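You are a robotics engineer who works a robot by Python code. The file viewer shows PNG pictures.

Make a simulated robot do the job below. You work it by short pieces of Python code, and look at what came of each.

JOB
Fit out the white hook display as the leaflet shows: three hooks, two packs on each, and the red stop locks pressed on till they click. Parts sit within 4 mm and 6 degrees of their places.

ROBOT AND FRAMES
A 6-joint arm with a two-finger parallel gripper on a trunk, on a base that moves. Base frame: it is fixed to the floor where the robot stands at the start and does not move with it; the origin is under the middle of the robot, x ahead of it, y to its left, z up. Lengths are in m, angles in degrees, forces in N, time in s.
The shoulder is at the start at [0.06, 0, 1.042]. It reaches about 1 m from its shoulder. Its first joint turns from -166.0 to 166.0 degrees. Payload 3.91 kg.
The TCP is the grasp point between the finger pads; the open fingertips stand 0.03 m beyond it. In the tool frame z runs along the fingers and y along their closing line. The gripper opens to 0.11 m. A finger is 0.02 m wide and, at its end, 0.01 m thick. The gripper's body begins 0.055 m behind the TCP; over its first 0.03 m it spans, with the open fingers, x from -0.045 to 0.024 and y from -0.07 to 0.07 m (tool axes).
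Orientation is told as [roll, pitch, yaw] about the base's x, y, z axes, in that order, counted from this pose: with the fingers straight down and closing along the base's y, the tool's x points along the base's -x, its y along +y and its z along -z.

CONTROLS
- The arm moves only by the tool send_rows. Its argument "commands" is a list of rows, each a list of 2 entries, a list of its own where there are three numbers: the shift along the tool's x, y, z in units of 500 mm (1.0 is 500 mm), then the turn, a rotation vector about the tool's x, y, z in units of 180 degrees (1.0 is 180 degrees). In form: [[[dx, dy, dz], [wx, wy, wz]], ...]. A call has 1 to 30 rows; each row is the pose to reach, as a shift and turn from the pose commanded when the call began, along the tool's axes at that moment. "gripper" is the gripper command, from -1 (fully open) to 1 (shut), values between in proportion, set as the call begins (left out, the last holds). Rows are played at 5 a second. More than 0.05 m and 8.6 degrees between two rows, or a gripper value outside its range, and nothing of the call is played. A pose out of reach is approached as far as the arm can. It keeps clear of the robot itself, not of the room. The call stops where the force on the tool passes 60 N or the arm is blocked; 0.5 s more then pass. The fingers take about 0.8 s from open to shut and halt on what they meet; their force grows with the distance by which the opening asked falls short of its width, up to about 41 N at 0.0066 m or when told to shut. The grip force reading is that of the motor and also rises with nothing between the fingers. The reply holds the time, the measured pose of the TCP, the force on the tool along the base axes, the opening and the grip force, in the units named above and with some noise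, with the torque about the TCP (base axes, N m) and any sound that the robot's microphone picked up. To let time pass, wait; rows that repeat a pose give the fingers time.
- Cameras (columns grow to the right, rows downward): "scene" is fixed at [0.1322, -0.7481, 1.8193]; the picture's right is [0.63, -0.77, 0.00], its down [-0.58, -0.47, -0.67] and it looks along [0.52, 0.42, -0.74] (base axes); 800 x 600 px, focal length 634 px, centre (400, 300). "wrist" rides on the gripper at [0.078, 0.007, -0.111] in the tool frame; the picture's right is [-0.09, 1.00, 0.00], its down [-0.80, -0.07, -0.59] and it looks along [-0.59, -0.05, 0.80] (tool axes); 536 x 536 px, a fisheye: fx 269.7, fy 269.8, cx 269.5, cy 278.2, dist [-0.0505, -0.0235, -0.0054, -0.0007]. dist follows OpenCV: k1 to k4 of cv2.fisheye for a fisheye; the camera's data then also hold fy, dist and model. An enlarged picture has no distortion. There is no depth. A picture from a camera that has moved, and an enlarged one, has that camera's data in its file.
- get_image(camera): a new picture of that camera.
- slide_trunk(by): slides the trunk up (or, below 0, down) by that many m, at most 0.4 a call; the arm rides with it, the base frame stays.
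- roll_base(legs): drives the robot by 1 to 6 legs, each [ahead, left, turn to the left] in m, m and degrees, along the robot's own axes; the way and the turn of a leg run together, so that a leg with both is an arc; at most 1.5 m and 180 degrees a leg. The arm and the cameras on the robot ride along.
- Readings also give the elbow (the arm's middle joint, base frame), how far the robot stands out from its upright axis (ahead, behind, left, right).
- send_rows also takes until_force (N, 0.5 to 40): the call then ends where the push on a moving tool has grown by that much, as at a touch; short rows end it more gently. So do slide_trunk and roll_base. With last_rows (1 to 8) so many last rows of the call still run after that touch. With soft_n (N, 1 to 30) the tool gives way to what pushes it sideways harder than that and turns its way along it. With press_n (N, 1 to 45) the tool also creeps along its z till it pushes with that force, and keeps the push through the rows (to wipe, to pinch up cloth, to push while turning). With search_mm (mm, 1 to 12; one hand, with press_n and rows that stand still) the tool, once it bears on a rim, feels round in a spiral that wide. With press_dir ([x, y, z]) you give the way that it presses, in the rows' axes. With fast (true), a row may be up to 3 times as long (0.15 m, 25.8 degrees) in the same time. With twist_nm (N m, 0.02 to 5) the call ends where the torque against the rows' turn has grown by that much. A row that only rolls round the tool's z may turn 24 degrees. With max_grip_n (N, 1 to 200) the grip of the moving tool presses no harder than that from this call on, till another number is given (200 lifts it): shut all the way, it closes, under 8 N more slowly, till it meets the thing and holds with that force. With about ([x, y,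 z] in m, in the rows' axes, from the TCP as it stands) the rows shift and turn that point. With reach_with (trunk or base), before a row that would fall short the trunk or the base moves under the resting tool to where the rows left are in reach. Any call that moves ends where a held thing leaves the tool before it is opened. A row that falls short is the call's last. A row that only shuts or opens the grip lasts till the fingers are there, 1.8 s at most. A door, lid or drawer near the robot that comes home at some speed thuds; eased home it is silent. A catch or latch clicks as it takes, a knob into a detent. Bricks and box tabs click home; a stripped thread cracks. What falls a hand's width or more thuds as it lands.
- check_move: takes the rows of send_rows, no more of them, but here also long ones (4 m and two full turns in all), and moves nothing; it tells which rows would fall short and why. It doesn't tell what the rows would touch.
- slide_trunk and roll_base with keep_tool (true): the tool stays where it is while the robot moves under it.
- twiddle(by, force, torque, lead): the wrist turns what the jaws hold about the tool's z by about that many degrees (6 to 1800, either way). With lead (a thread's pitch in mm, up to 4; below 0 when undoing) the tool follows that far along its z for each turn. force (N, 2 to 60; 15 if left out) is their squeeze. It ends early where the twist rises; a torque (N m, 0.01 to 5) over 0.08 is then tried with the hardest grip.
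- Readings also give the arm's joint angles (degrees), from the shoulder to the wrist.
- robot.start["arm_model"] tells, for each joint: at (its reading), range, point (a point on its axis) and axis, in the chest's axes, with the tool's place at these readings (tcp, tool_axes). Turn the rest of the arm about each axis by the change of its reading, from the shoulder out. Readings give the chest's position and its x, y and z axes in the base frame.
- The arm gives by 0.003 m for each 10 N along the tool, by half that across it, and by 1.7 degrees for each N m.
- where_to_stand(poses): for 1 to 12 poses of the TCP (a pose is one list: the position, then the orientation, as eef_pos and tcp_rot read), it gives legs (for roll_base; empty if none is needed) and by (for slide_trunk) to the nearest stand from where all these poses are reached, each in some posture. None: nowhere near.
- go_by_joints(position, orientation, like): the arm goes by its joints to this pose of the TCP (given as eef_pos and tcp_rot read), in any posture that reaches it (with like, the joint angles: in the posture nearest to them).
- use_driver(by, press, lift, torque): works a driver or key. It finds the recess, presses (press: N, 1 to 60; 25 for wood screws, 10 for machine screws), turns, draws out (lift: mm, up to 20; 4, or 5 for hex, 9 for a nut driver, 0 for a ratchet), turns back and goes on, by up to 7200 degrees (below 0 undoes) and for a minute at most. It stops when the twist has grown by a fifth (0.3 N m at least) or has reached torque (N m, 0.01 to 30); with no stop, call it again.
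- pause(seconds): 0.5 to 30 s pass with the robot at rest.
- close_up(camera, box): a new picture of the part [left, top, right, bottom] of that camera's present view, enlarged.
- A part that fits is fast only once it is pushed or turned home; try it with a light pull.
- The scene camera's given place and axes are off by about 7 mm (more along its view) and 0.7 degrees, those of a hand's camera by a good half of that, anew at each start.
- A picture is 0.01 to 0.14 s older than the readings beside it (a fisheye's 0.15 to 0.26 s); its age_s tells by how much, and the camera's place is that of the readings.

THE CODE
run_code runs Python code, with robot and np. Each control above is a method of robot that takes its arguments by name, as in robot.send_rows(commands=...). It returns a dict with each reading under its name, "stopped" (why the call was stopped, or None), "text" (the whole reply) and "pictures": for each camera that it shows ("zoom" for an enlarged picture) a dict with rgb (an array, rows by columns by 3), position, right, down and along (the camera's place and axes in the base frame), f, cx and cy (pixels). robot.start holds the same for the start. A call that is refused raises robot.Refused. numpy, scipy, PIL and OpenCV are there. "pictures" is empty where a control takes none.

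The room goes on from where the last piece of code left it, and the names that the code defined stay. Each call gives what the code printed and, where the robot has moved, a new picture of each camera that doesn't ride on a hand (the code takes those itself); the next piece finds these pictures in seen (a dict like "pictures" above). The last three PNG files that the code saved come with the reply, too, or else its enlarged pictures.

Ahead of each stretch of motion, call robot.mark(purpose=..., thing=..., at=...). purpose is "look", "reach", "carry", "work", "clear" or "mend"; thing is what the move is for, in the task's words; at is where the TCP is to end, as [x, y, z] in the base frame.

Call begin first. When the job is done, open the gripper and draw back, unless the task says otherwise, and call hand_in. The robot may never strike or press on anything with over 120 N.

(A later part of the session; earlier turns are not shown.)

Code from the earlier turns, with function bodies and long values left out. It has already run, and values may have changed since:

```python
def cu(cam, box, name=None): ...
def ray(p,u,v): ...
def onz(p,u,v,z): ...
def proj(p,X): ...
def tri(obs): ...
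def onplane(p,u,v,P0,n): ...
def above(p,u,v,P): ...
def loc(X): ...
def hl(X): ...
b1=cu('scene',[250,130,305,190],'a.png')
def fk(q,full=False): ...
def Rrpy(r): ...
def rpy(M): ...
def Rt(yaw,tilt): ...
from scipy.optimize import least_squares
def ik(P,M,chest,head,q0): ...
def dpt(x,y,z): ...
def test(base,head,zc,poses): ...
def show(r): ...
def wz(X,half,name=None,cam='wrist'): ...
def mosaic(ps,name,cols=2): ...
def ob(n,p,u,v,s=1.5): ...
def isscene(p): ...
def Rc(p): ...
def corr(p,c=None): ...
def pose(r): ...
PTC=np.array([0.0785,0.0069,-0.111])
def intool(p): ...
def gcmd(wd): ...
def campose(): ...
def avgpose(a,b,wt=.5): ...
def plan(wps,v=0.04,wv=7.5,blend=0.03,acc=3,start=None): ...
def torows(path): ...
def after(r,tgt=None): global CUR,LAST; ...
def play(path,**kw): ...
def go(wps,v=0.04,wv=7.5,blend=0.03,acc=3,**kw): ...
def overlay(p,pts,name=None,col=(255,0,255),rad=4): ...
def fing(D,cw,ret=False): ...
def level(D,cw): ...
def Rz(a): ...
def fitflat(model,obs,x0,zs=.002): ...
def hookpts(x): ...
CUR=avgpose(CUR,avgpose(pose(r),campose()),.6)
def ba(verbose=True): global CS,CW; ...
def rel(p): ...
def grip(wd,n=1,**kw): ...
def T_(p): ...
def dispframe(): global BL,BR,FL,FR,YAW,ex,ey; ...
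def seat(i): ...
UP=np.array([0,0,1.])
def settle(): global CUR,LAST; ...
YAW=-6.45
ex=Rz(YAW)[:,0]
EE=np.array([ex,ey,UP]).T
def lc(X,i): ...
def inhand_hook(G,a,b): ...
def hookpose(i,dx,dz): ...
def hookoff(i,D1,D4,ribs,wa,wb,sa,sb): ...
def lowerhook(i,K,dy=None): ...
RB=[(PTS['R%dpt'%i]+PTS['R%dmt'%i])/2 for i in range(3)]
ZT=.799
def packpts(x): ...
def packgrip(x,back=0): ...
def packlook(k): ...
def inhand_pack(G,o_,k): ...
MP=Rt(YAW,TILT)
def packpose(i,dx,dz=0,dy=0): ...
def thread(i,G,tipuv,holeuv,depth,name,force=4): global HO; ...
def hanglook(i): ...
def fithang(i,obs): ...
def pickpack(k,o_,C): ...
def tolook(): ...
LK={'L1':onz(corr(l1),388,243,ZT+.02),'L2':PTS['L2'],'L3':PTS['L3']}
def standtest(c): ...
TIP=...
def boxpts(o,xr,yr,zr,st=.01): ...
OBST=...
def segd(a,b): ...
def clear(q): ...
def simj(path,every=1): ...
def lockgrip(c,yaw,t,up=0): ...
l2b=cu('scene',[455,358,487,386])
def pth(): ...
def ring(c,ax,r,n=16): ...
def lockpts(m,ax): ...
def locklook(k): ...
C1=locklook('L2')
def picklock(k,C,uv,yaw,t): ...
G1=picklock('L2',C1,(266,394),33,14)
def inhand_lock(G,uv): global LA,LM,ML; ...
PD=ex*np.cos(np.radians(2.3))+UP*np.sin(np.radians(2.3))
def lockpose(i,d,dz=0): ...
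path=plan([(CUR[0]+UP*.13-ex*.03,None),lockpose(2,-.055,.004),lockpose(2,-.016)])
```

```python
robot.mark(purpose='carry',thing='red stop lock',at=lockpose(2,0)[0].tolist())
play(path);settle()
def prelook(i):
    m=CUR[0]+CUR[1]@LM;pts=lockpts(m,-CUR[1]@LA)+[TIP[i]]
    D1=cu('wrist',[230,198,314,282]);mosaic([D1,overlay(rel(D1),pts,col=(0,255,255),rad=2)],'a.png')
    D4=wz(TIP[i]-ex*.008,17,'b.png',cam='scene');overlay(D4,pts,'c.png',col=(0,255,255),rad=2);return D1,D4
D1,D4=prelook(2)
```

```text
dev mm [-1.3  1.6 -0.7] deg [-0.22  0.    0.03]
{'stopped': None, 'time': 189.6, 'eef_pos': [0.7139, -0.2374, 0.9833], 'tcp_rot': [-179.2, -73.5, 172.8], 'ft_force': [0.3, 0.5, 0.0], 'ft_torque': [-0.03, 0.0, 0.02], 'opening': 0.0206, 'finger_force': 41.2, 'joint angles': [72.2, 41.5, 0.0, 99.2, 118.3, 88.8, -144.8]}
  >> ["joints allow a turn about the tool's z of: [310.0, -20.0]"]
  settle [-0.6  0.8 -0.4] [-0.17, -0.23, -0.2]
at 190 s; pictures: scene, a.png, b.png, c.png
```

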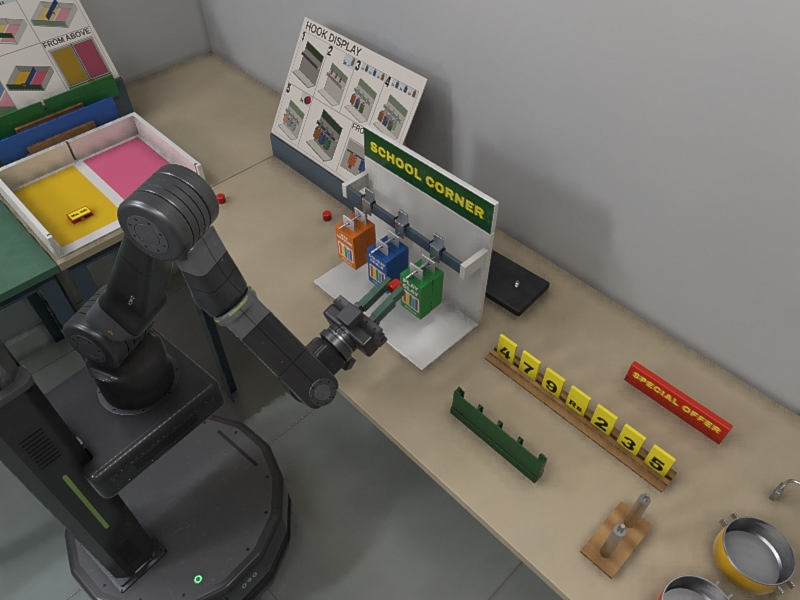

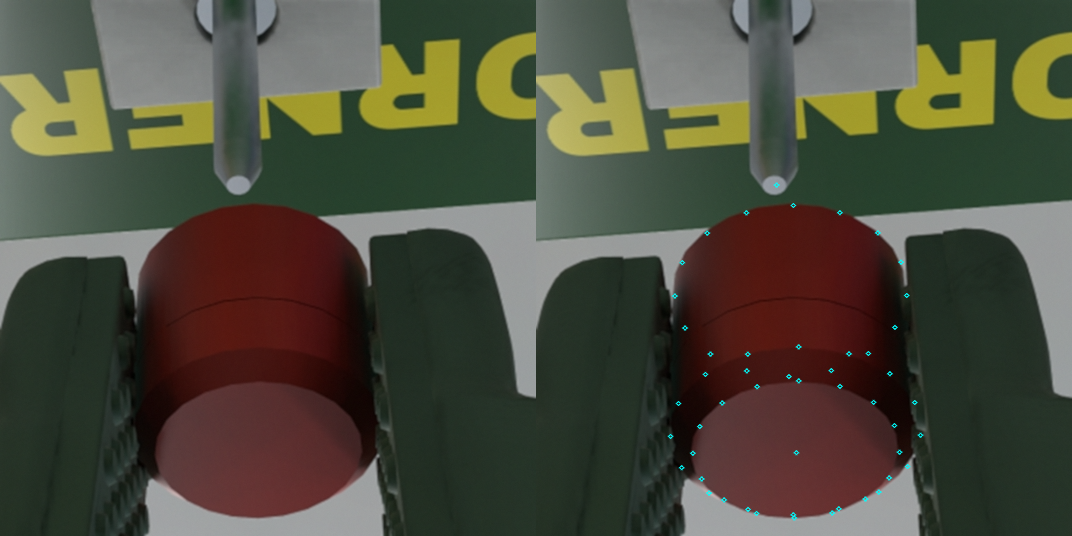

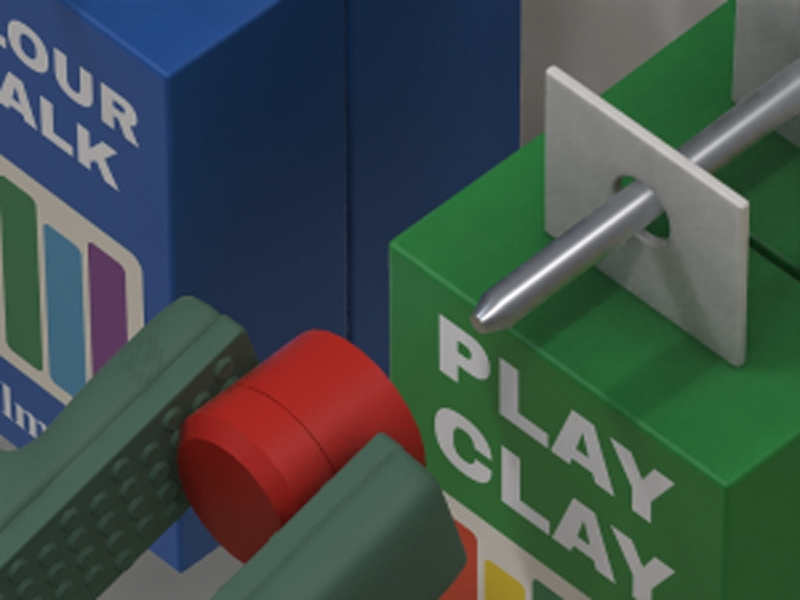

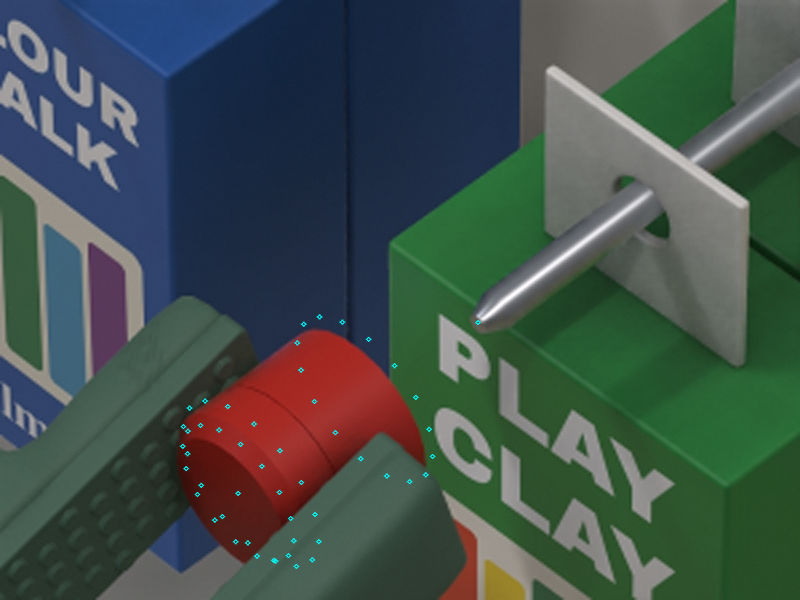

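```python
def lockoff(i,D1,D4,tw,ts,dw,ds):
    m=CUR[0]+CUR[1]@LM;qw=corr(rel(D1));qs=corr(D4)
    Mo,e1=tri([(qw,*(proj(qw,m)+dw)),(qs,*(proj(qs,m)+ds))]);T,e2=tri([(qw,*tw),(qs,*ts)])
    d=T-Mo;al=d@PD;lat=d-PD*al
    print('mouth corr',np.round((Mo-m)@EE*1000,1),e1,'tip',lc(T,i),e2,'along',round(al*1000,1),'lateral',np.round(lat@EE*1000,1));return al,lat
al,lat=lockoff(2,D1,D4,(238,185),(479,324),(-1.5,0),(-4,12))
```

```text
mouth corr [-0.9 -0.2 -1.1] [0.0001, 0.0001] tip [-76.9   0.  -30.5] [0.0, 0.0] along 18.0 lateral [-0.1 -1.2  1.5]
at 190 s; pictures: none, as the robot has not moved
```

```python
P0=CUR[0]+lat+PD*al
robot.mark(purpose='work',thing='red stop lock',at=(P0+PD*.012).tolist())
path=[(P0+PD*d,ML) for d in (-.0155,-.011,-.0065,-.003,0,.002,.004,.006,.0075,.009,.010,.011,.012,.013,.014)]
r=play(path,until_force=5)
print('depth',(CUR[0]-P0)@PD)
D5=wz(TIP[2]-ex*.008,17,'b.png',cam='scene');D6=cu('wrist',[230,198,314,282],'a.png')
```

```text
{'stopped': "stopped in row 15: the force on the tool changed by as much as was asked; the commanded pose now lies on the row's line, as far along as the tool got", 'time': 193.7, 'eef_pos': [0.7445, -0.2424, 0.9851], 'tcp_rot': [-179.1, -73.8, 173.0], 'ft_force': [0.3, 0.6, -1.1], 'ft_torque': [0.03, 0.06, 0.05], 'opening': 0.0206, 'finger_force': 41.2, 'joint angles': [68.9, 42.0, 0.0, 96.6, 120.7, 85.8, -144.0]}
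  >> ["joints allow a turn about the tool's z of: [310.0, -20.0]", 'heard: snap', "stopped in row 15: the force on the tool changed by as much as was asked; the commanded pose now lies on the row's line, as far along as the tool got"]
depth 0.012367478884881572
at 194 s; pictures: scene, b.png, a.png
```

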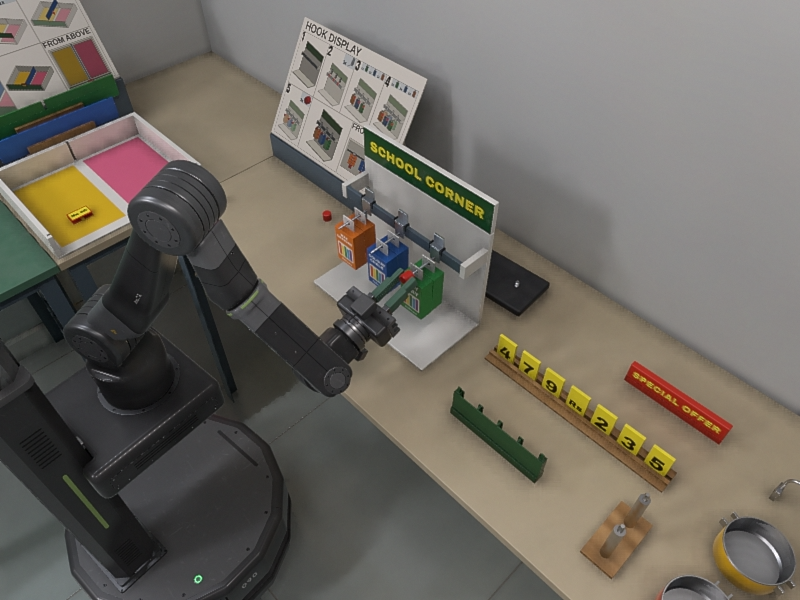

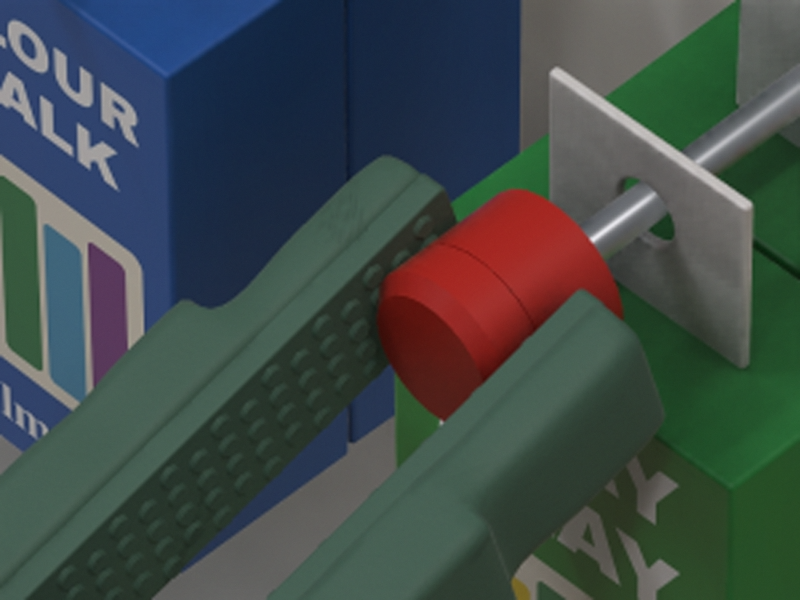

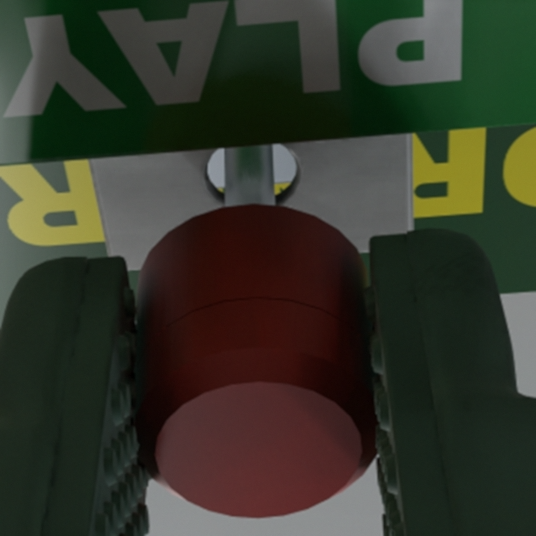

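```python
def pulltest():
    P1=CUR[0].copy();M1=CUR[1]
    robot.mark(purpose='work',thing='red stop lock',at=(P1-PD*.001).tolist())
    r=play([(P1-PD*d,M1) for d in (.0005,.001,.0014,.0018,.0022,.0026,.003,.0034)],until_force=2.5)
    print('moved',np.round((CUR[0]-P1)@PD*1000,1));return r
r=pulltest()
D5=wz(TIP[2]-ex*.008,17,'b.png',cam='scene');D7=cu('wrist',[230,198,314,282]);mosaic([D6,D7],'a.png')
```

```text
{'stopped': "stopped in row 5: the force on the tool changed by as much as was asked; the commanded pose now lies on the row's line, as far along as the tool got", 'time': 195.3, 'eef_pos': [0.7445, -0.2424, 0.985], 'tcp_rot': [-179.2, -73.6, 173.0], 'ft_force': [0.4, 0.7, -1.4], 'ft_torque': [-0.03, 0.06, 0.01], 'opening': 0.0206, 'finger_force': 40.9, 'joint angles': [68.8, 42.1, 0.0, 96.6, 120.7, 85.9, -144.1]}
  >> ["joints allow a turn about the tool's z of: [310.0, -20.0]", "stopped in row 5: the force on the tool changed by as much as was asked; the commanded pose now lies on the row's line, as far along as the tool got"]
moved -0.0
at 195 s; pictures: scene, b.png, a.png
```

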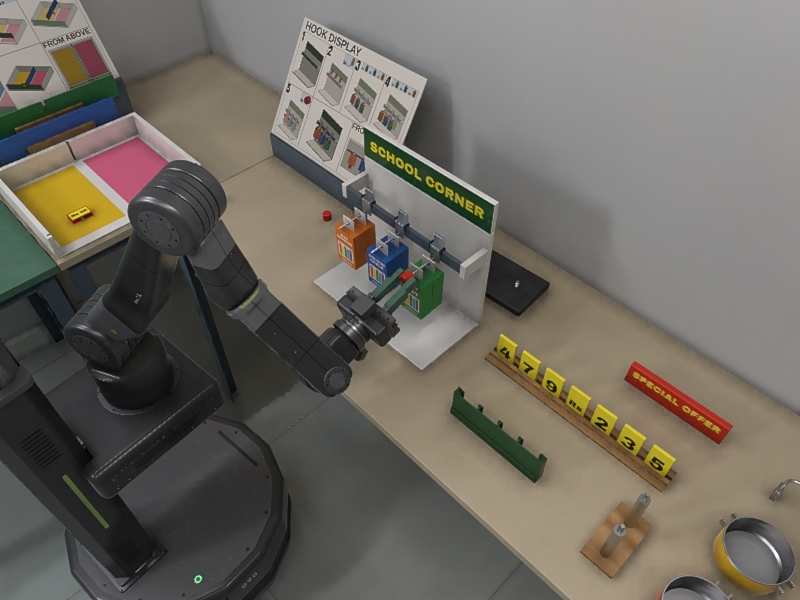

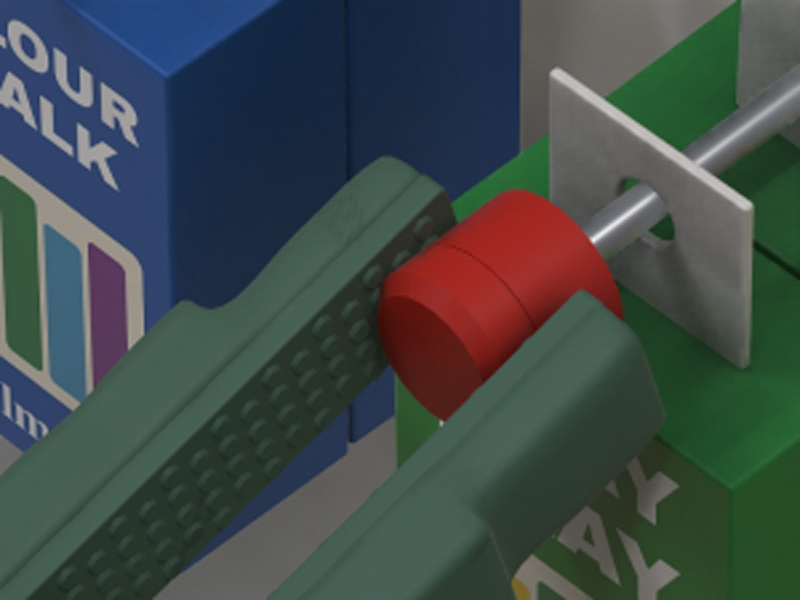

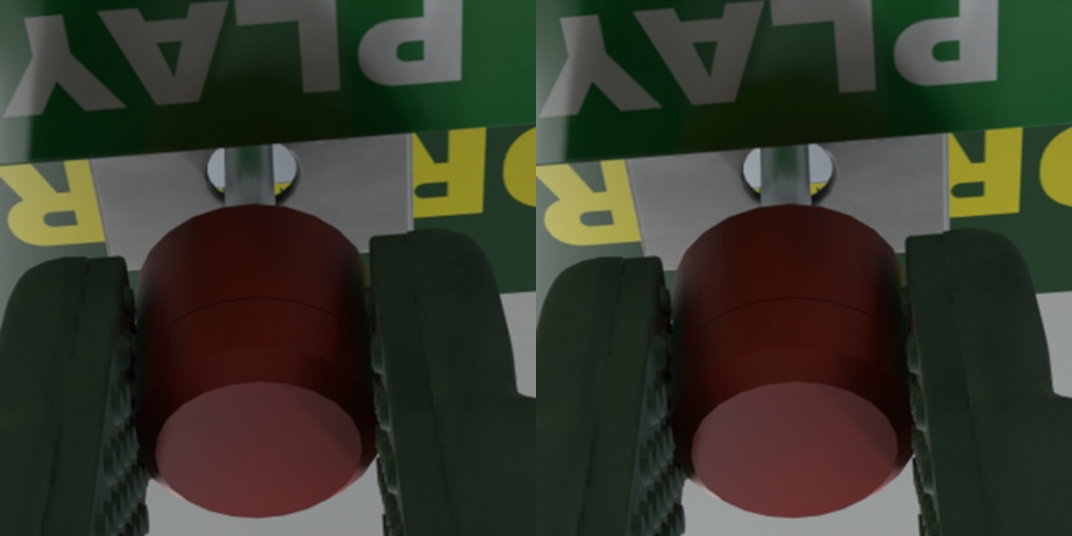

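```python
sb=onz(corr(b1),800,560,ZT);print('stand front',(sb-LK['L3'])@ex,'top',onplane(corr(b1),800,375,sb,ex))
l3b=wz(LK['L3'],30,cam='scene');l1b=wz(LK['L1'],30,cam='scene')
mosaic([overlay(p,lockpts(np.r_[LK[k][:2],ZT],UP),col=(0,255,255),rad=1) for p,k in ((l3b,'L3'),(l1b,'L1'))],'a.png')
def pth(): return plan([(CUR[0]-PD*.045,None),([.73,.0,1.0],Rt(-6,25)),lockgrip(LK['L3'],-6,0,.10),lockgrip(LK['L3'],-6,0,.04)],v=.045)
simj(pth(),2);print(robot.check_move(commands=torows(pth()))['text'])
def handclear(path):
    H=np.array([[x,y,z] for x in (-.01,.01) for y in (-.035,0,.035) for z in (.035,0,-.03)]+[[x,y,z] for x in (-.05,.024) for y in (-.055,0,.055) for z in (-.055,-.1)])
    return np.round([np.linalg.norm((p+H@m.T)[:,None]-OBST[None],axis=2).min() for p,m in path],3)
print(handclear(pth()))
```

```text
stand front 0.06634208790646294 top [1.0224 0.2523 0.8626]
0 [ 0.736 -0.241  0.985] [  70.   42.    0.   97.  120.   87. -144.] 1 0.0 0.18
2 [ 0.7   -0.227  0.984] [  74.   39.    0.  102.  115.   87. -144.] 3 0.0 0.217
4 [ 0.705 -0.185  0.987] [  70.   27.    0.  106.  107.   71. -136.] 8 0.0 0.212
6 [ 0.711 -0.143  0.99 ] [  63.   16.    0.  108.   95.   55. -121.] 9 0.0 0.205
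8 [ 0.716 -0.102  0.993] [ 50.   7.   0. 108.  72.  39. -94.] 16 0.0 0.197
10 [ 0.722 -0.06   0.996] [ 32.   3.   0. 108.  37.  33. -52.] 22 0.0 0.186
12 [ 0.728 -0.018  0.999] [ 19.   2.   0. 107.  11.  41. -20.] 13 0.0 0.19
14 [0.769 0.028 0.988] [  8.   9.   0. 101.   1.  50.  -3.] 7 0.0 0.183
16 [0.838 0.076 0.966] [-0. 20.  0. 91. -1. 57.  6.] 6 0.0 0.152
18 [0.906 0.124 0.944] [-5. 32.  0. 76. -1. 67. 11.] 8 0.0 0.143
20 [0.944 0.15  0.901] [-8. 41.  0. 69. -0. 70. 13.] 3 0.0 0.159
22 [0.944 0.15  0.872] [-8. 43.  0. 71. -0. 67. 13.] 1 0.0 0.159
max step 22 min clear {'fore': 0.141, 'wrist': 0.037, 'cam': 0.103, 'low': 0.077}
every row is in reach
[0.006 0.009 0.021 0.021 0.021 0.02  0.019 0.019 0.02  0.021 0.022 0.024
 0.026 0.022 0.024 0.043 0.01  0.034 0.061 0.086 0.092 0.093 0.094]
at 195 s; pictures: scene, a.png
```

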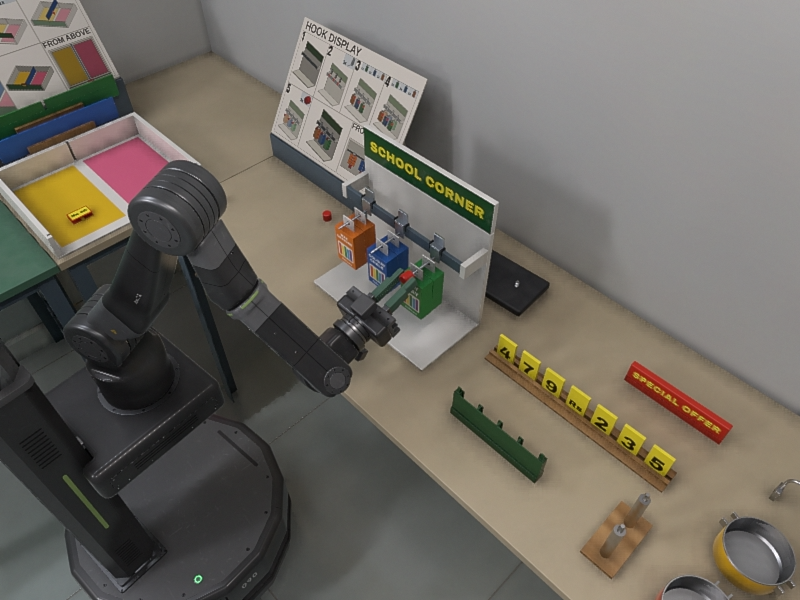

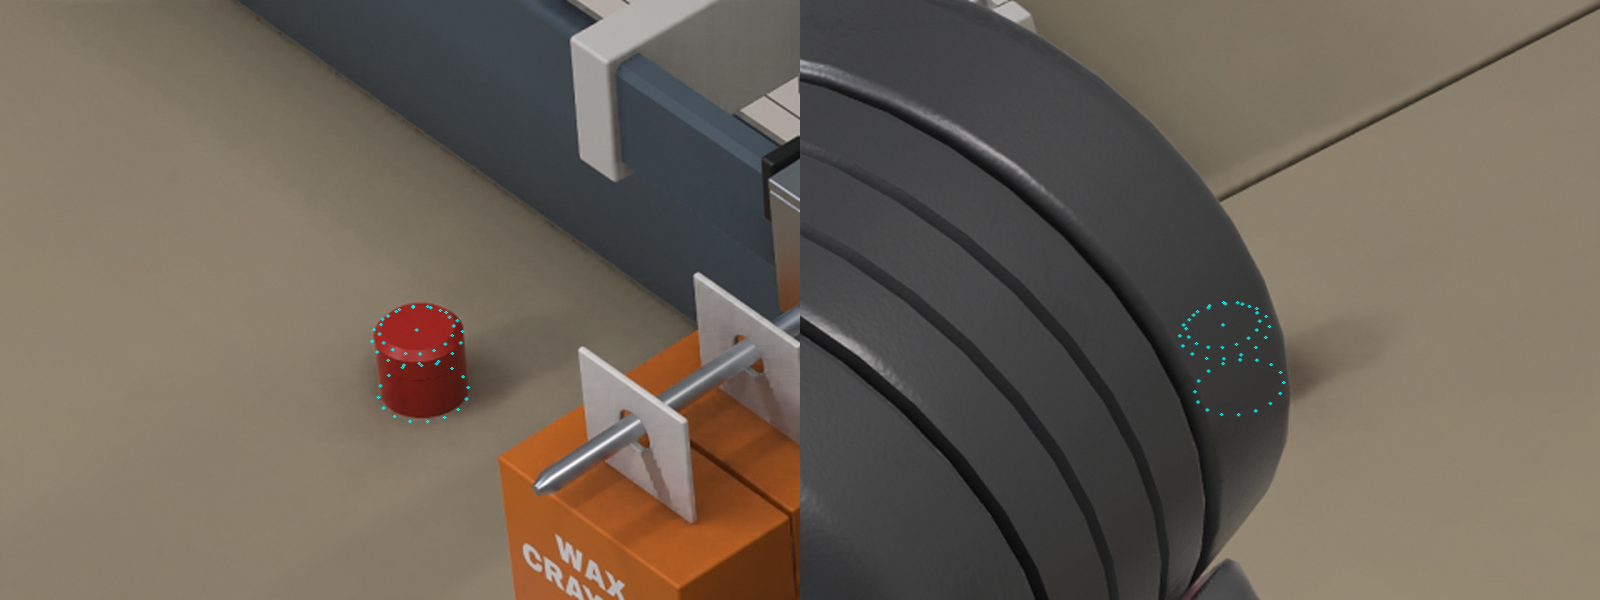

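```python
def pth(): return plan([(CUR[0]-PD*.055,None),([.72,.02,1.0],Rt(-6,22)),([.84,.135,.96],Rt(-6,0)),lockgrip(LK['L3'],-6,0,.085),lockgrip(LK['L3'],-6,0,.04)],v=.045,blend=.04)
hc=handclear(pth());print(hc);simj(pth(),50);assert hc[3:].min()>.02
robot.mark(purpose='clear',thing='red stop lock',at=(CUR[0]-PD*.055).tolist())
grip(.042)
robot.mark(purpose='reach',thing='red stop lock',at=lockgrip(LK['L3'],-6,0)[0].tolist())
play(pth());settle()
C1=locklook('L3')
E2=wz(RB[2]-ex*.05-UP*.06,46,'b.png',cam='scene')
```

```text
[0.006 0.01  0.029 0.031 0.032 0.031 0.03  0.031 0.031 0.032 0.034 0.036
 0.039 0.041 0.053 0.062 0.042 0.062 0.077 0.087 0.092 0.093 0.094]
0 [ 0.736 -0.241  0.985] [  70.   42.    0.   97.  120.   87. -144.] 1 0.0 0.18
22 [0.944 0.15  0.872] [-8. 43.  0. 71. -0. 67. 13.] 1 0.0 0.159
max step 24 min clear {'fore': 0.159, 'wrist': 0.06, 'cam': 0.103, 'low': 0.077}
  dev mm [-0.2 -0.  -0.1] deg [ 0.06  0.1  -0.1 ]
{'stopped': None, 'time': 196.1, 'eef_pos': [0.7443, -0.2424, 0.9849], 'tcp_rot': [-179.4, -73.8, 173.0], 'ft_force': [-0.4, -1.2, 0.4], 'ft_torque': [-0.01, -0.03, 0.0], 'opening': 0.0417, 'finger_force': 0.0, 'joint angles': [68.9, 42.1, 0.0, 96.7, 120.7, 85.9, -144.0]}
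  >> ['mean force: [0.25, -0.05, -0.25]', "joints allow a turn about the tool's z of: [310.0, -20.0]"]
{'stopped': None, 'time': 201.8, 'eef_pos': [0.9465, 0.1488, 0.8762], 'tcp_rot': [0.1, -0.2, -6.3], 'ft_force': [-0.8, -0.3, 0.3], 'ft_torque': [-0.03, 0.0, -0.01], 'opening': 0.0417, 'finger_force': 0.0, 'joint angles': [-7.0, 42.5, 0.0, 70.4, 0.1, 66.8, 12.5]}
  >> ["joints allow a turn about the tool's z of: [160.0, -180.0]"]
  settle [-0.   0.2 -0.5] [-0.14, 0.36, 0.2]
at 202 s; pictures: scene, a.png, b.png
```

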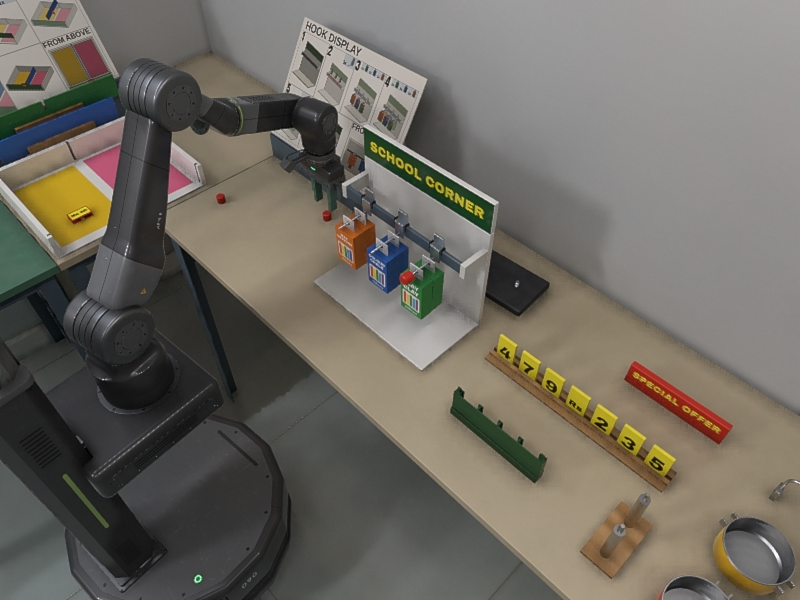

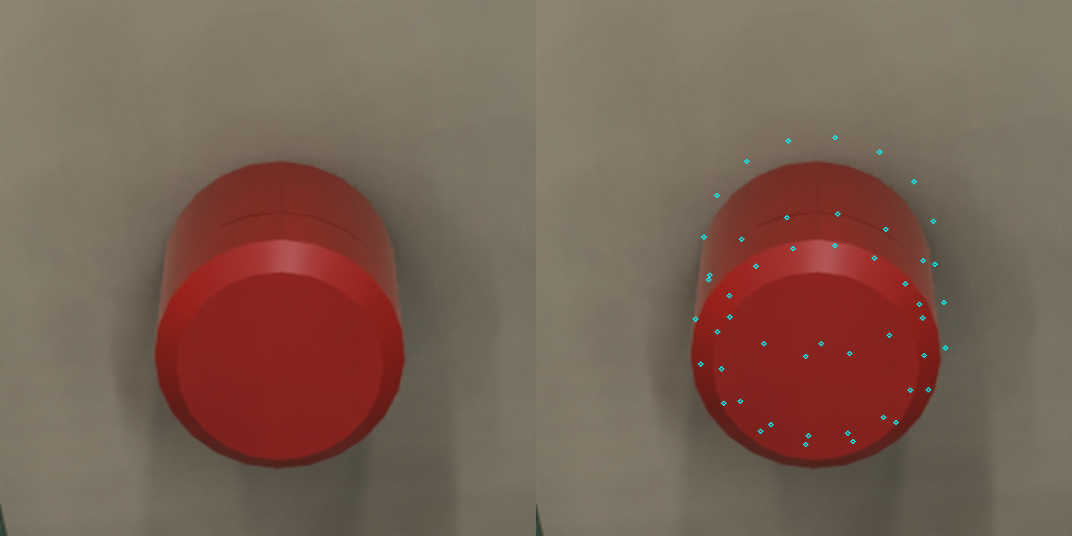

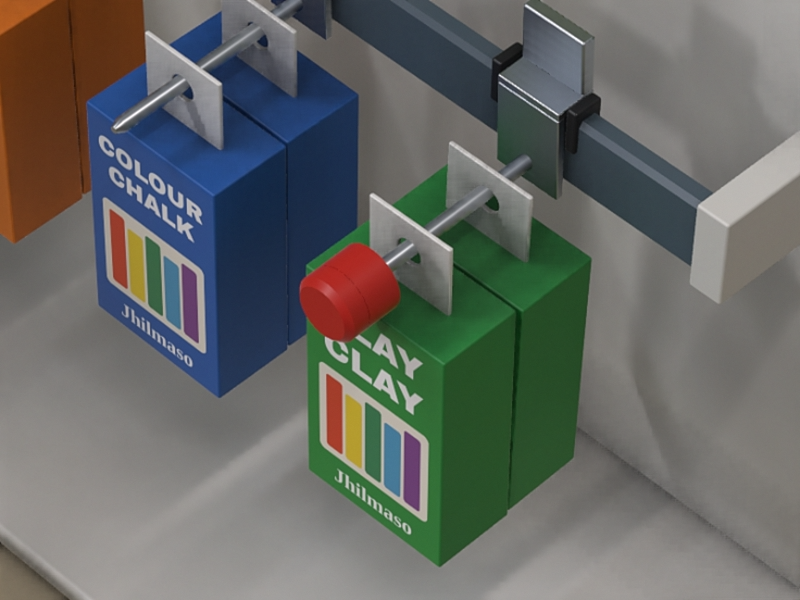

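```python
G1=picklock('L3',C1,(280,366),-6,0)
```

```text
[0.9462 0.1496 0.819 ] [ 0.0021 -0.0008  0.    ]
  dev mm [-0.8 -0.5  0.7] deg [0.04 0.08 0.09]
{'stopped': None, 'time': 204.0, 'eef_pos': [0.9455, 0.1486, 0.8335], 'tcp_rot': [0.0, 0.2, -5.9], 'ft_force': [0.9, 0.1, 0.3], 'ft_torque': [0.01, -0.02, -0.03], 'opening': 0.0417, 'finger_force': 0.0, 'joint angles': [-7.0, 45.8, 0.0, 72.5, 0.1, 61.7, 12.1]}
  >> ["joints allow a turn about the tool's z of: [160.0, -180.0]"]
  dev mm [-0.6 -0.3 -0.1] deg [0.02 0.15 0.04]
{'stopped': None, 'time': 205.0, 'eef_pos': [0.9453, 0.1486, 0.8331], 'tcp_rot': [0.0, 0.3, -5.9], 'ft_force': [-1.0, 0.5, 0.2], 'ft_torque': [0.0, 0.03, 0.01], 'opening': 0.0207, 'finger_force': 41.4, 'joint angles': [-7.0, 45.8, 0.0, 72.4, 0.1, 61.8, 12.1]}
  >> ['mean force: [0.21, 0.19, 0.05]', "joints allow a turn about the tool's z of: [160.0, -180.0]"]
at 205 s; pictures: scene, a.png
```

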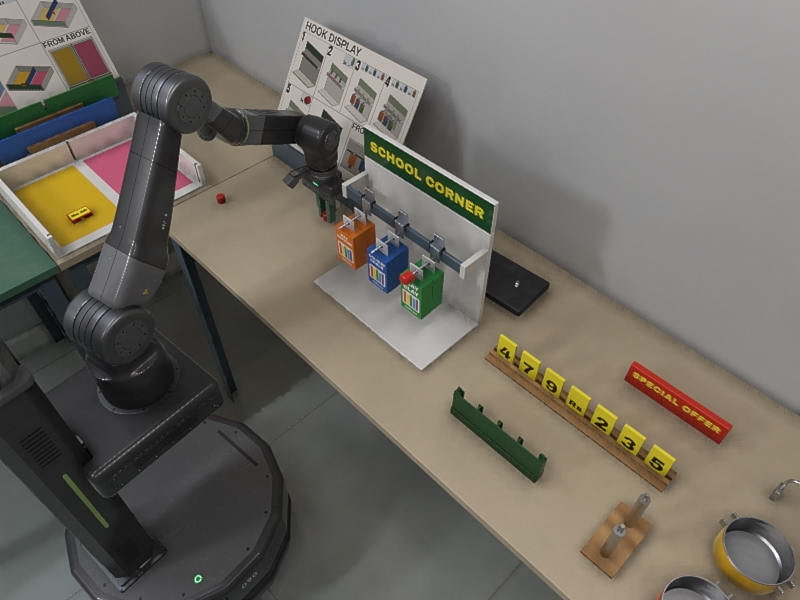

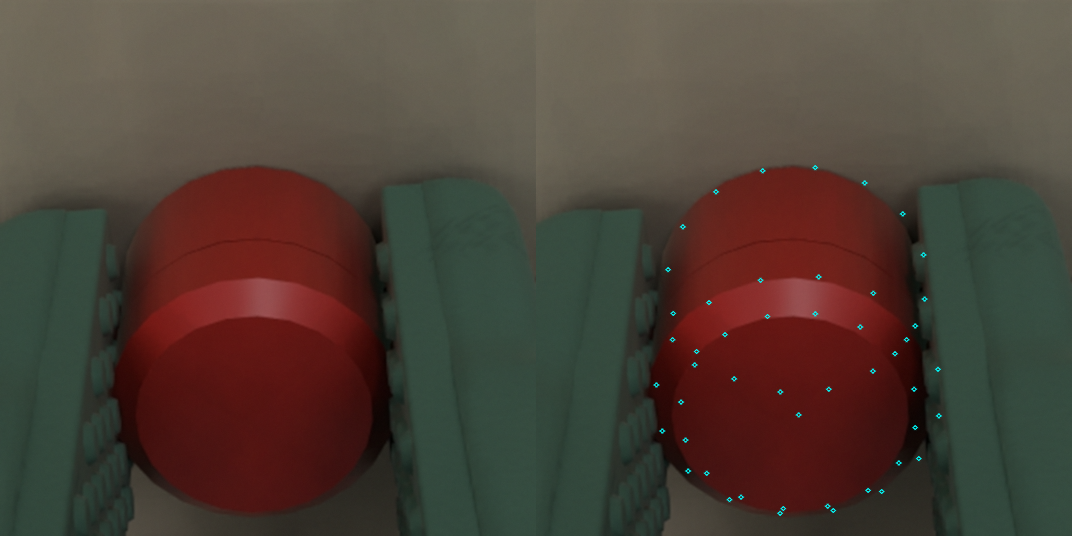

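```python
inhand_lock(G1,(254,418))
path=plan([(CUR[0]+UP*.07,None),([.83,.13,.96],Rt(-6,3)),([.715,.01,.995],Rt(-6,25)),lockpose(1,-.06,.003),lockpose(1,-.024)],blend=.04)
hc=handclear(path);print(hc);simj(path,50);assert hc[:-3].min()>.02
robot.mark(purpose='carry',thing='red stop lock',at=lockpose(1,0)[0].tolist())
play(path);settle();D1,D4=prelook(1)
```

```text
mouth in tool [-0.001  -0.0002  0.0334] axis [-0.002  -0.0003  1.    ]
[0.095 0.095 0.09  0.084 0.076 0.066 0.05  0.047 0.063 0.051 0.041 0.044
 0.042 0.042 0.042 0.042 0.043 0.044 0.047 0.049 0.039 0.021 0.015]
0 [0.945 0.149 0.839] [-7. 45.  0. 72.  0. 62. 12.] 0 0.0 0.153
22 [ 0.717 -0.143  0.989] [  67.   27.    0.  112.  114.   74. -143.] 1 0.0 0.207
max step 23 min clear {'fore': 0.153, 'wrist': 0.069, 'cam': 0.115, 'low': 0.132}
  dev mm [ 0.4 -0.4 -2.1] deg [0.24 0.12 0.08]
{'stopped': None, 'time': 210.6, 'eef_pos': [0.718, -0.144, 0.9875], 'tcp_rot': [174.3, -87.9, 179.3], 'ft_force': [-0.6, -0.3, -0.8], 'ft_torque': [-0.01, 0.05, 0.0], 'opening': 0.0207, 'finger_force': 40.5, 'joint angles': [66.9, 26.8, 0.0, 111.8, 113.6, 73.1, -142.6]}
  >> ["joints allow a turn about the tool's z of: [310.0, -30.0]"]
  settle [ 0.1 -0.2 -1.2] [0.4, -0.18, -0.08]
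at 211 s; pictures: scene, a.png, b.png, c.png
```

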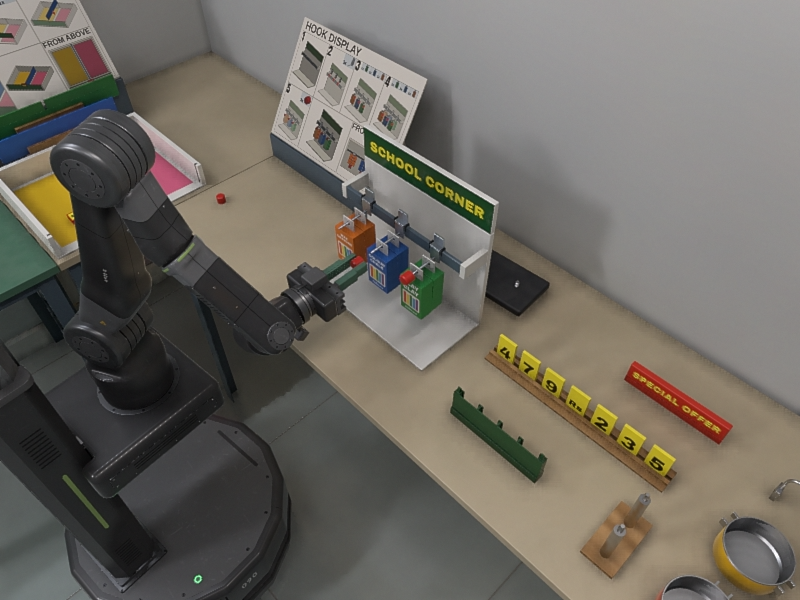

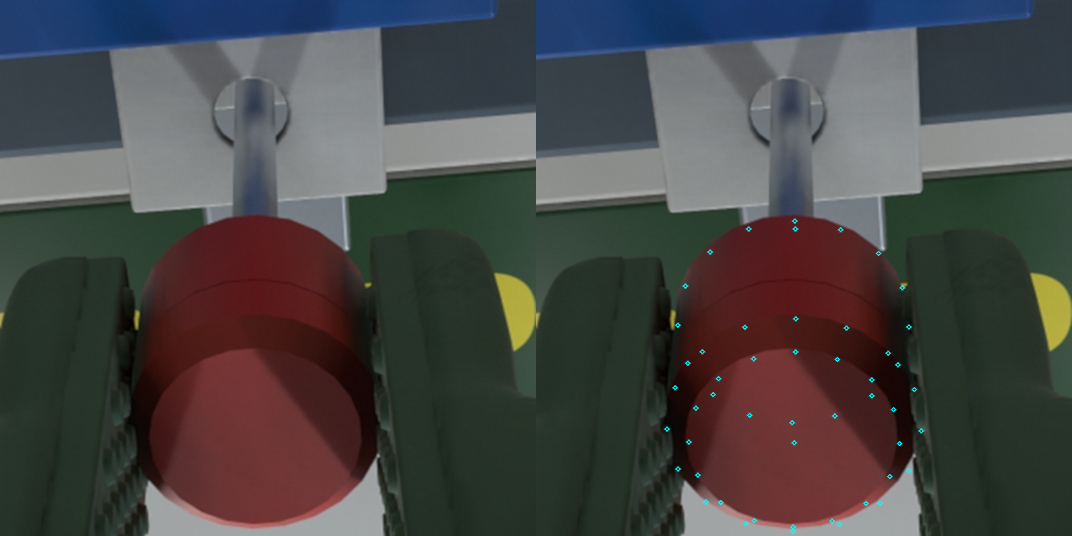

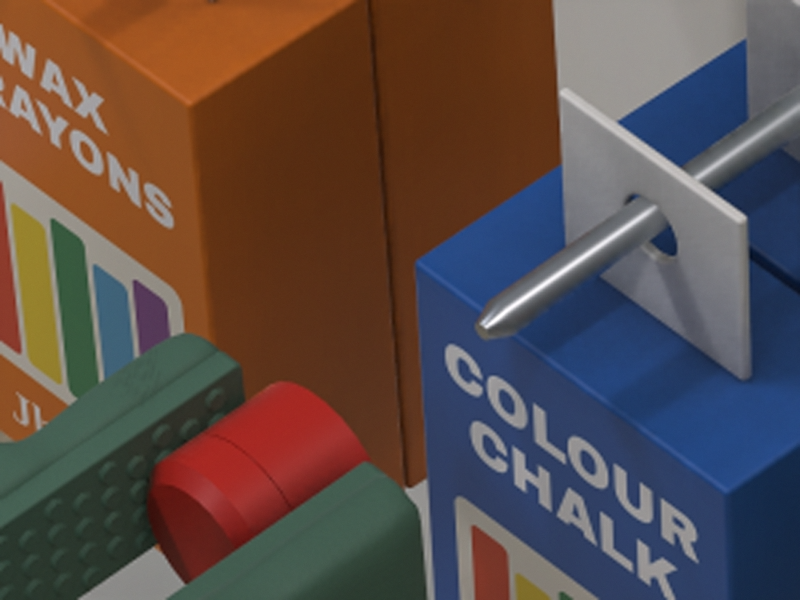

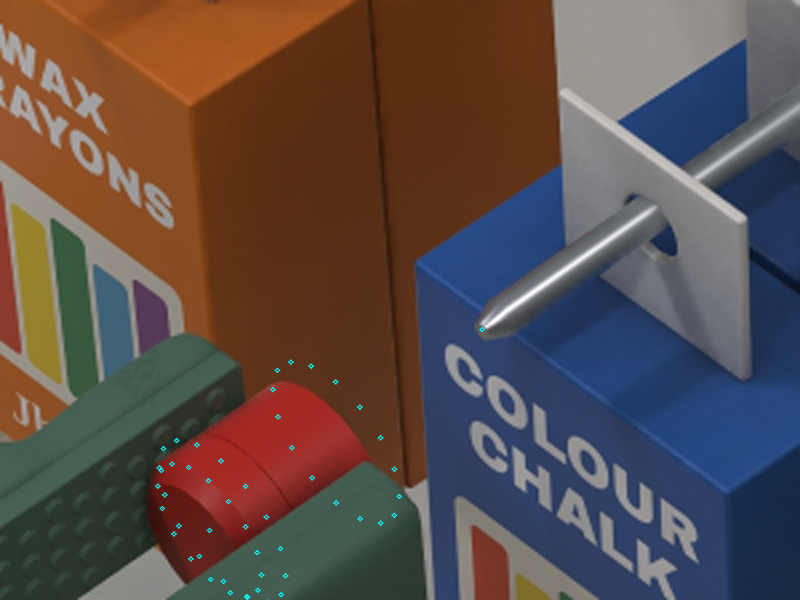

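```python
def lockoff2(i,D1,D4,tw,ts,dw,ds,tabs):
    m=CUR[0]+CUR[1]@LM;qw=corr(rel(D1));qs=corr(D4)
    ow=proj(qw,m)+dw;os_=proj(qs,m)+ds
    C0=[tri([(qw,*a),(qs,*b)])[0] for a,b in tabs]
    def f(x):
        t,c,T=x[:3],x[3:6],TIP[i]+x[6:9];Cs=[C0[k]+x[9+3*k:12+3*k] for k in range(2)]
        o=[(proj(qw,m+c)-ow)/1.5,(proj(qs,m+c+t)-os_)/2,(proj(qs,T)-ts)/1.5,(proj(qw,T-t)[:len(tw)]-tw)/1.5,t/.002,c/.0006,[x[6:9]@ex/.0003]]
        for C,(a,b) in zip(Cs,tabs): o+=[(proj(qw,C-t)-a)/2,(proj(qs,C)-b)/2]
        return np.concatenate(o)
    s=least_squares(f,np.zeros(15),x_scale=.001);x=s.x
    d=TIP[i]+x[6:9]-(m+x[:3]+x[3:6]);al=d@PD;lat=d-PD*al
    print('hand',np.round(x[:3]@EE*1000,1),'inhand',np.round(x[3:6]@EE*1000,1),'tip',lc(TIP[i]+x[6:9],i),'tab',[lc(C0[k]+x[9+3*k:12+3*k],i) for k in range(2)],'along',round(al*1000,1),'lateral',np.round(lat@EE*1000,1),'cost',round(s.cost,1));return al,lat
al,lat=lockoff2(1,D1,D4,(255,),(482,330),(-3,-4),(-10,19),[((134,210),(743,224)),((386,190),(561,92))])
```

```text
hand [-1.5  0.4 -1.8] inhand [ 0.  -0.2 -0.4] tip [-76.8  -0.4 -30.5] tab [array([-49.2, -16.6, -20.4]), array([-49.1,  15.4, -20.2])] along 25.3 lateral [-0.2 -0.2  3.8] cost 1.2
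at 211 s; pictures: none, as the robot has not moved
```

```python
def presslock(i,al,lat):
    global P0
    P0=CUR[0]+lat+PD*al
    robot.mark(purpose='work',thing='red stop lock',at=(P0+PD*.012).tolist())
    path=[(P0+PD*d,ML) for d in list(np.linspace(-al+.003,-.003,5))+[0,.002,.004,.006,.0075,.009,.010,.011,.012,.013,.014,.015,.016]]
    r=play(path,until_force=6);print('depth',(CUR[0]-P0)@PD);return r
r=presslock(1,al,lat-UP*.0003)
D5=wz(TIP[1]-ex*.008,17,'b.png',cam='scene');D6=cu('wrist',[230,198,314,282],'a.png')
```

```text
{'stopped': "stopped in row 18: the force on the tool changed by as much as was asked; the commanded pose now lies on the row's line, as far along as the tool got", 'time': 215.4, 'eef_pos': [0.7555, -0.1475, 0.9919], 'tcp_rot': [-178.8, -87.6, 172.4], 'ft_force': [-0.3, -1.2, 0.4], 'ft_torque': [0.02, -0.01, -0.06], 'opening': 0.0206, 'finger_force': 41.1, 'joint angles': [61.8, 28.2, 0.0, 108.6, 117.6, 69.5, -142.7]}
  >> ["joints allow a turn about the tool's z of: [310.0, -30.0]", 'heard: snap', "stopped in row 18: the force on the tool changed by as much as was asked; the commanded pose now lies on the row's line, as far along as the tool got"]
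depth 0.012245343329768293
at 215 s; pictures: scene, b.png, a.png
```

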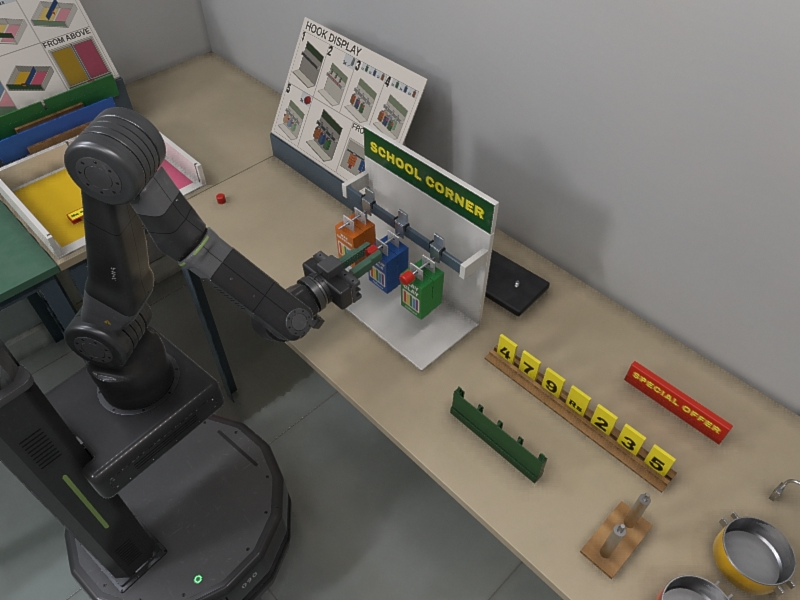

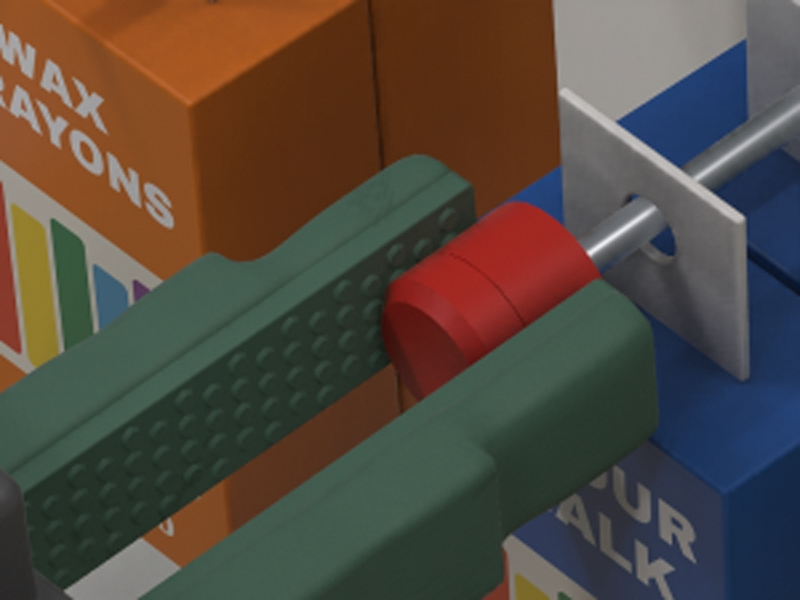

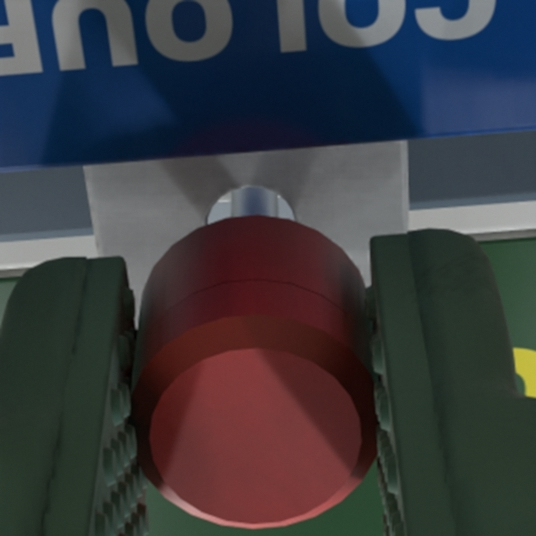

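```python
r=pulltest()
assert r['stopped'] and (CUR[0]-P0)@PD>.0105
def pth(): return plan([(CUR[0]-PD*.055,None),([.725,.04,1.0],Rt(-4,22)),lockgrip(LK['L1'],0,0,.095),lockgrip(LK['L1'],0,0,.04)],v=.045,blend=.04)
hc=handclear(pth());print(hc);simj(pth(),50);assert hc[3:].min()>.02
robot.mark(purpose='clear',thing='red stop lock',at=(CUR[0]-PD*.055).tolist())
grip(.042)
robot.mark(purpose='reach',thing='red stop lock',at=lockgrip(LK['L1'],0,0)[0].tolist())
play(pth());settle()
C1=locklook('L1')
```

```text
{'stopped': "stopped in row 4: the force on the tool changed by as much as was asked; the commanded pose now lies on the row's line, as far along as the tool got", 'time': 216.8, 'eef_pos': [0.7553, -0.1478, 0.9924], 'tcp_rot': [-178.3, -87.8, 172.0], 'ft_force': [1.1, 0.4, -0.3], 'ft_torque': [0.0, 0.06, 0.04], 'opening': 0.0206, 'finger_force': 41.4, 'joint angles': [61.9, 28.0, 0.0, 108.5, 117.2, 69.3, -142.3]}
  >> ["joints allow a turn about the tool's z of: [310.0, -30.0]", "stopped in row 4: the force on the tool changed by as much as was asked; the commanded pose now lies on the row's line, as far along as the tool got"]
moved -0.2
[0.008 0.009 0.029 0.031 0.029 0.03  0.03  0.03  0.031 0.032 0.036 0.048
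 0.073 0.1   0.119 0.141 0.172 0.208 0.247 0.287 0.326 0.338 0.339 0.339]
0 [ 0.747 -0.147  0.992] [  63.   28.    0.  109.  117.   70. -143.] 1 0.0 0.177
23 [0.823 0.404 0.872] [-38.  37.   0.  81.  -0.  62.  37.] 1 0.0 0.382
max step 25 min clear {'fore': 0.177, 'wrist': 0.061, 'cam': 0.125, 'low': 0.134}
  dev mm [ 0.4 -0.1 -0.9] deg [ 0.06 -0.05 -0.03]
{'stopped': None, 'time': 217.5, 'eef_pos': [0.7555, -0.1475, 0.9919], 'tcp_rot': [-179.8, -87.7, 173.6], 'ft_force': [0.2, -0.3, 0.7], 'ft_torque': [0.01, 0.02, -0.01], 'opening': 0.0416, 'finger_force': 0.1, 'joint angles': [61.8, 28.0, 0.0, 108.5, 117.3, 69.3, -142.4]}
  >> ['mean force: [0.34, 0.07, -0.02]', "joints allow a turn about the tool's z of: [310.0, -30.0]"]
  dev mm [ 2.8 -1.  -0.4] deg [-0.13 -0.39 -0.12]
{'stopped': None, 'time': 223.4, 'eef_pos': [0.8262, 0.4034, 0.8724], 'tcp_rot': [-0.2, -0.4, -0.1], 'ft_force': [-0.9, -0.8, -0.3], 'ft_torque': [-0.01, 0.02, 0.01], 'opening': 0.0416, 'finger_force': 0.1, 'joint angles': [-37.1, 36.8, 0.0, 81.5, -0.3, 61.4, 36.6]}
  >> ["joints allow a turn about the tool's z of: [130.0, -210.0]"]
  settle [ 1.5 -0.4 -0.2] [-0.12, -0.25, -0.45]
at 224 s; pictures: scene, a.png
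```

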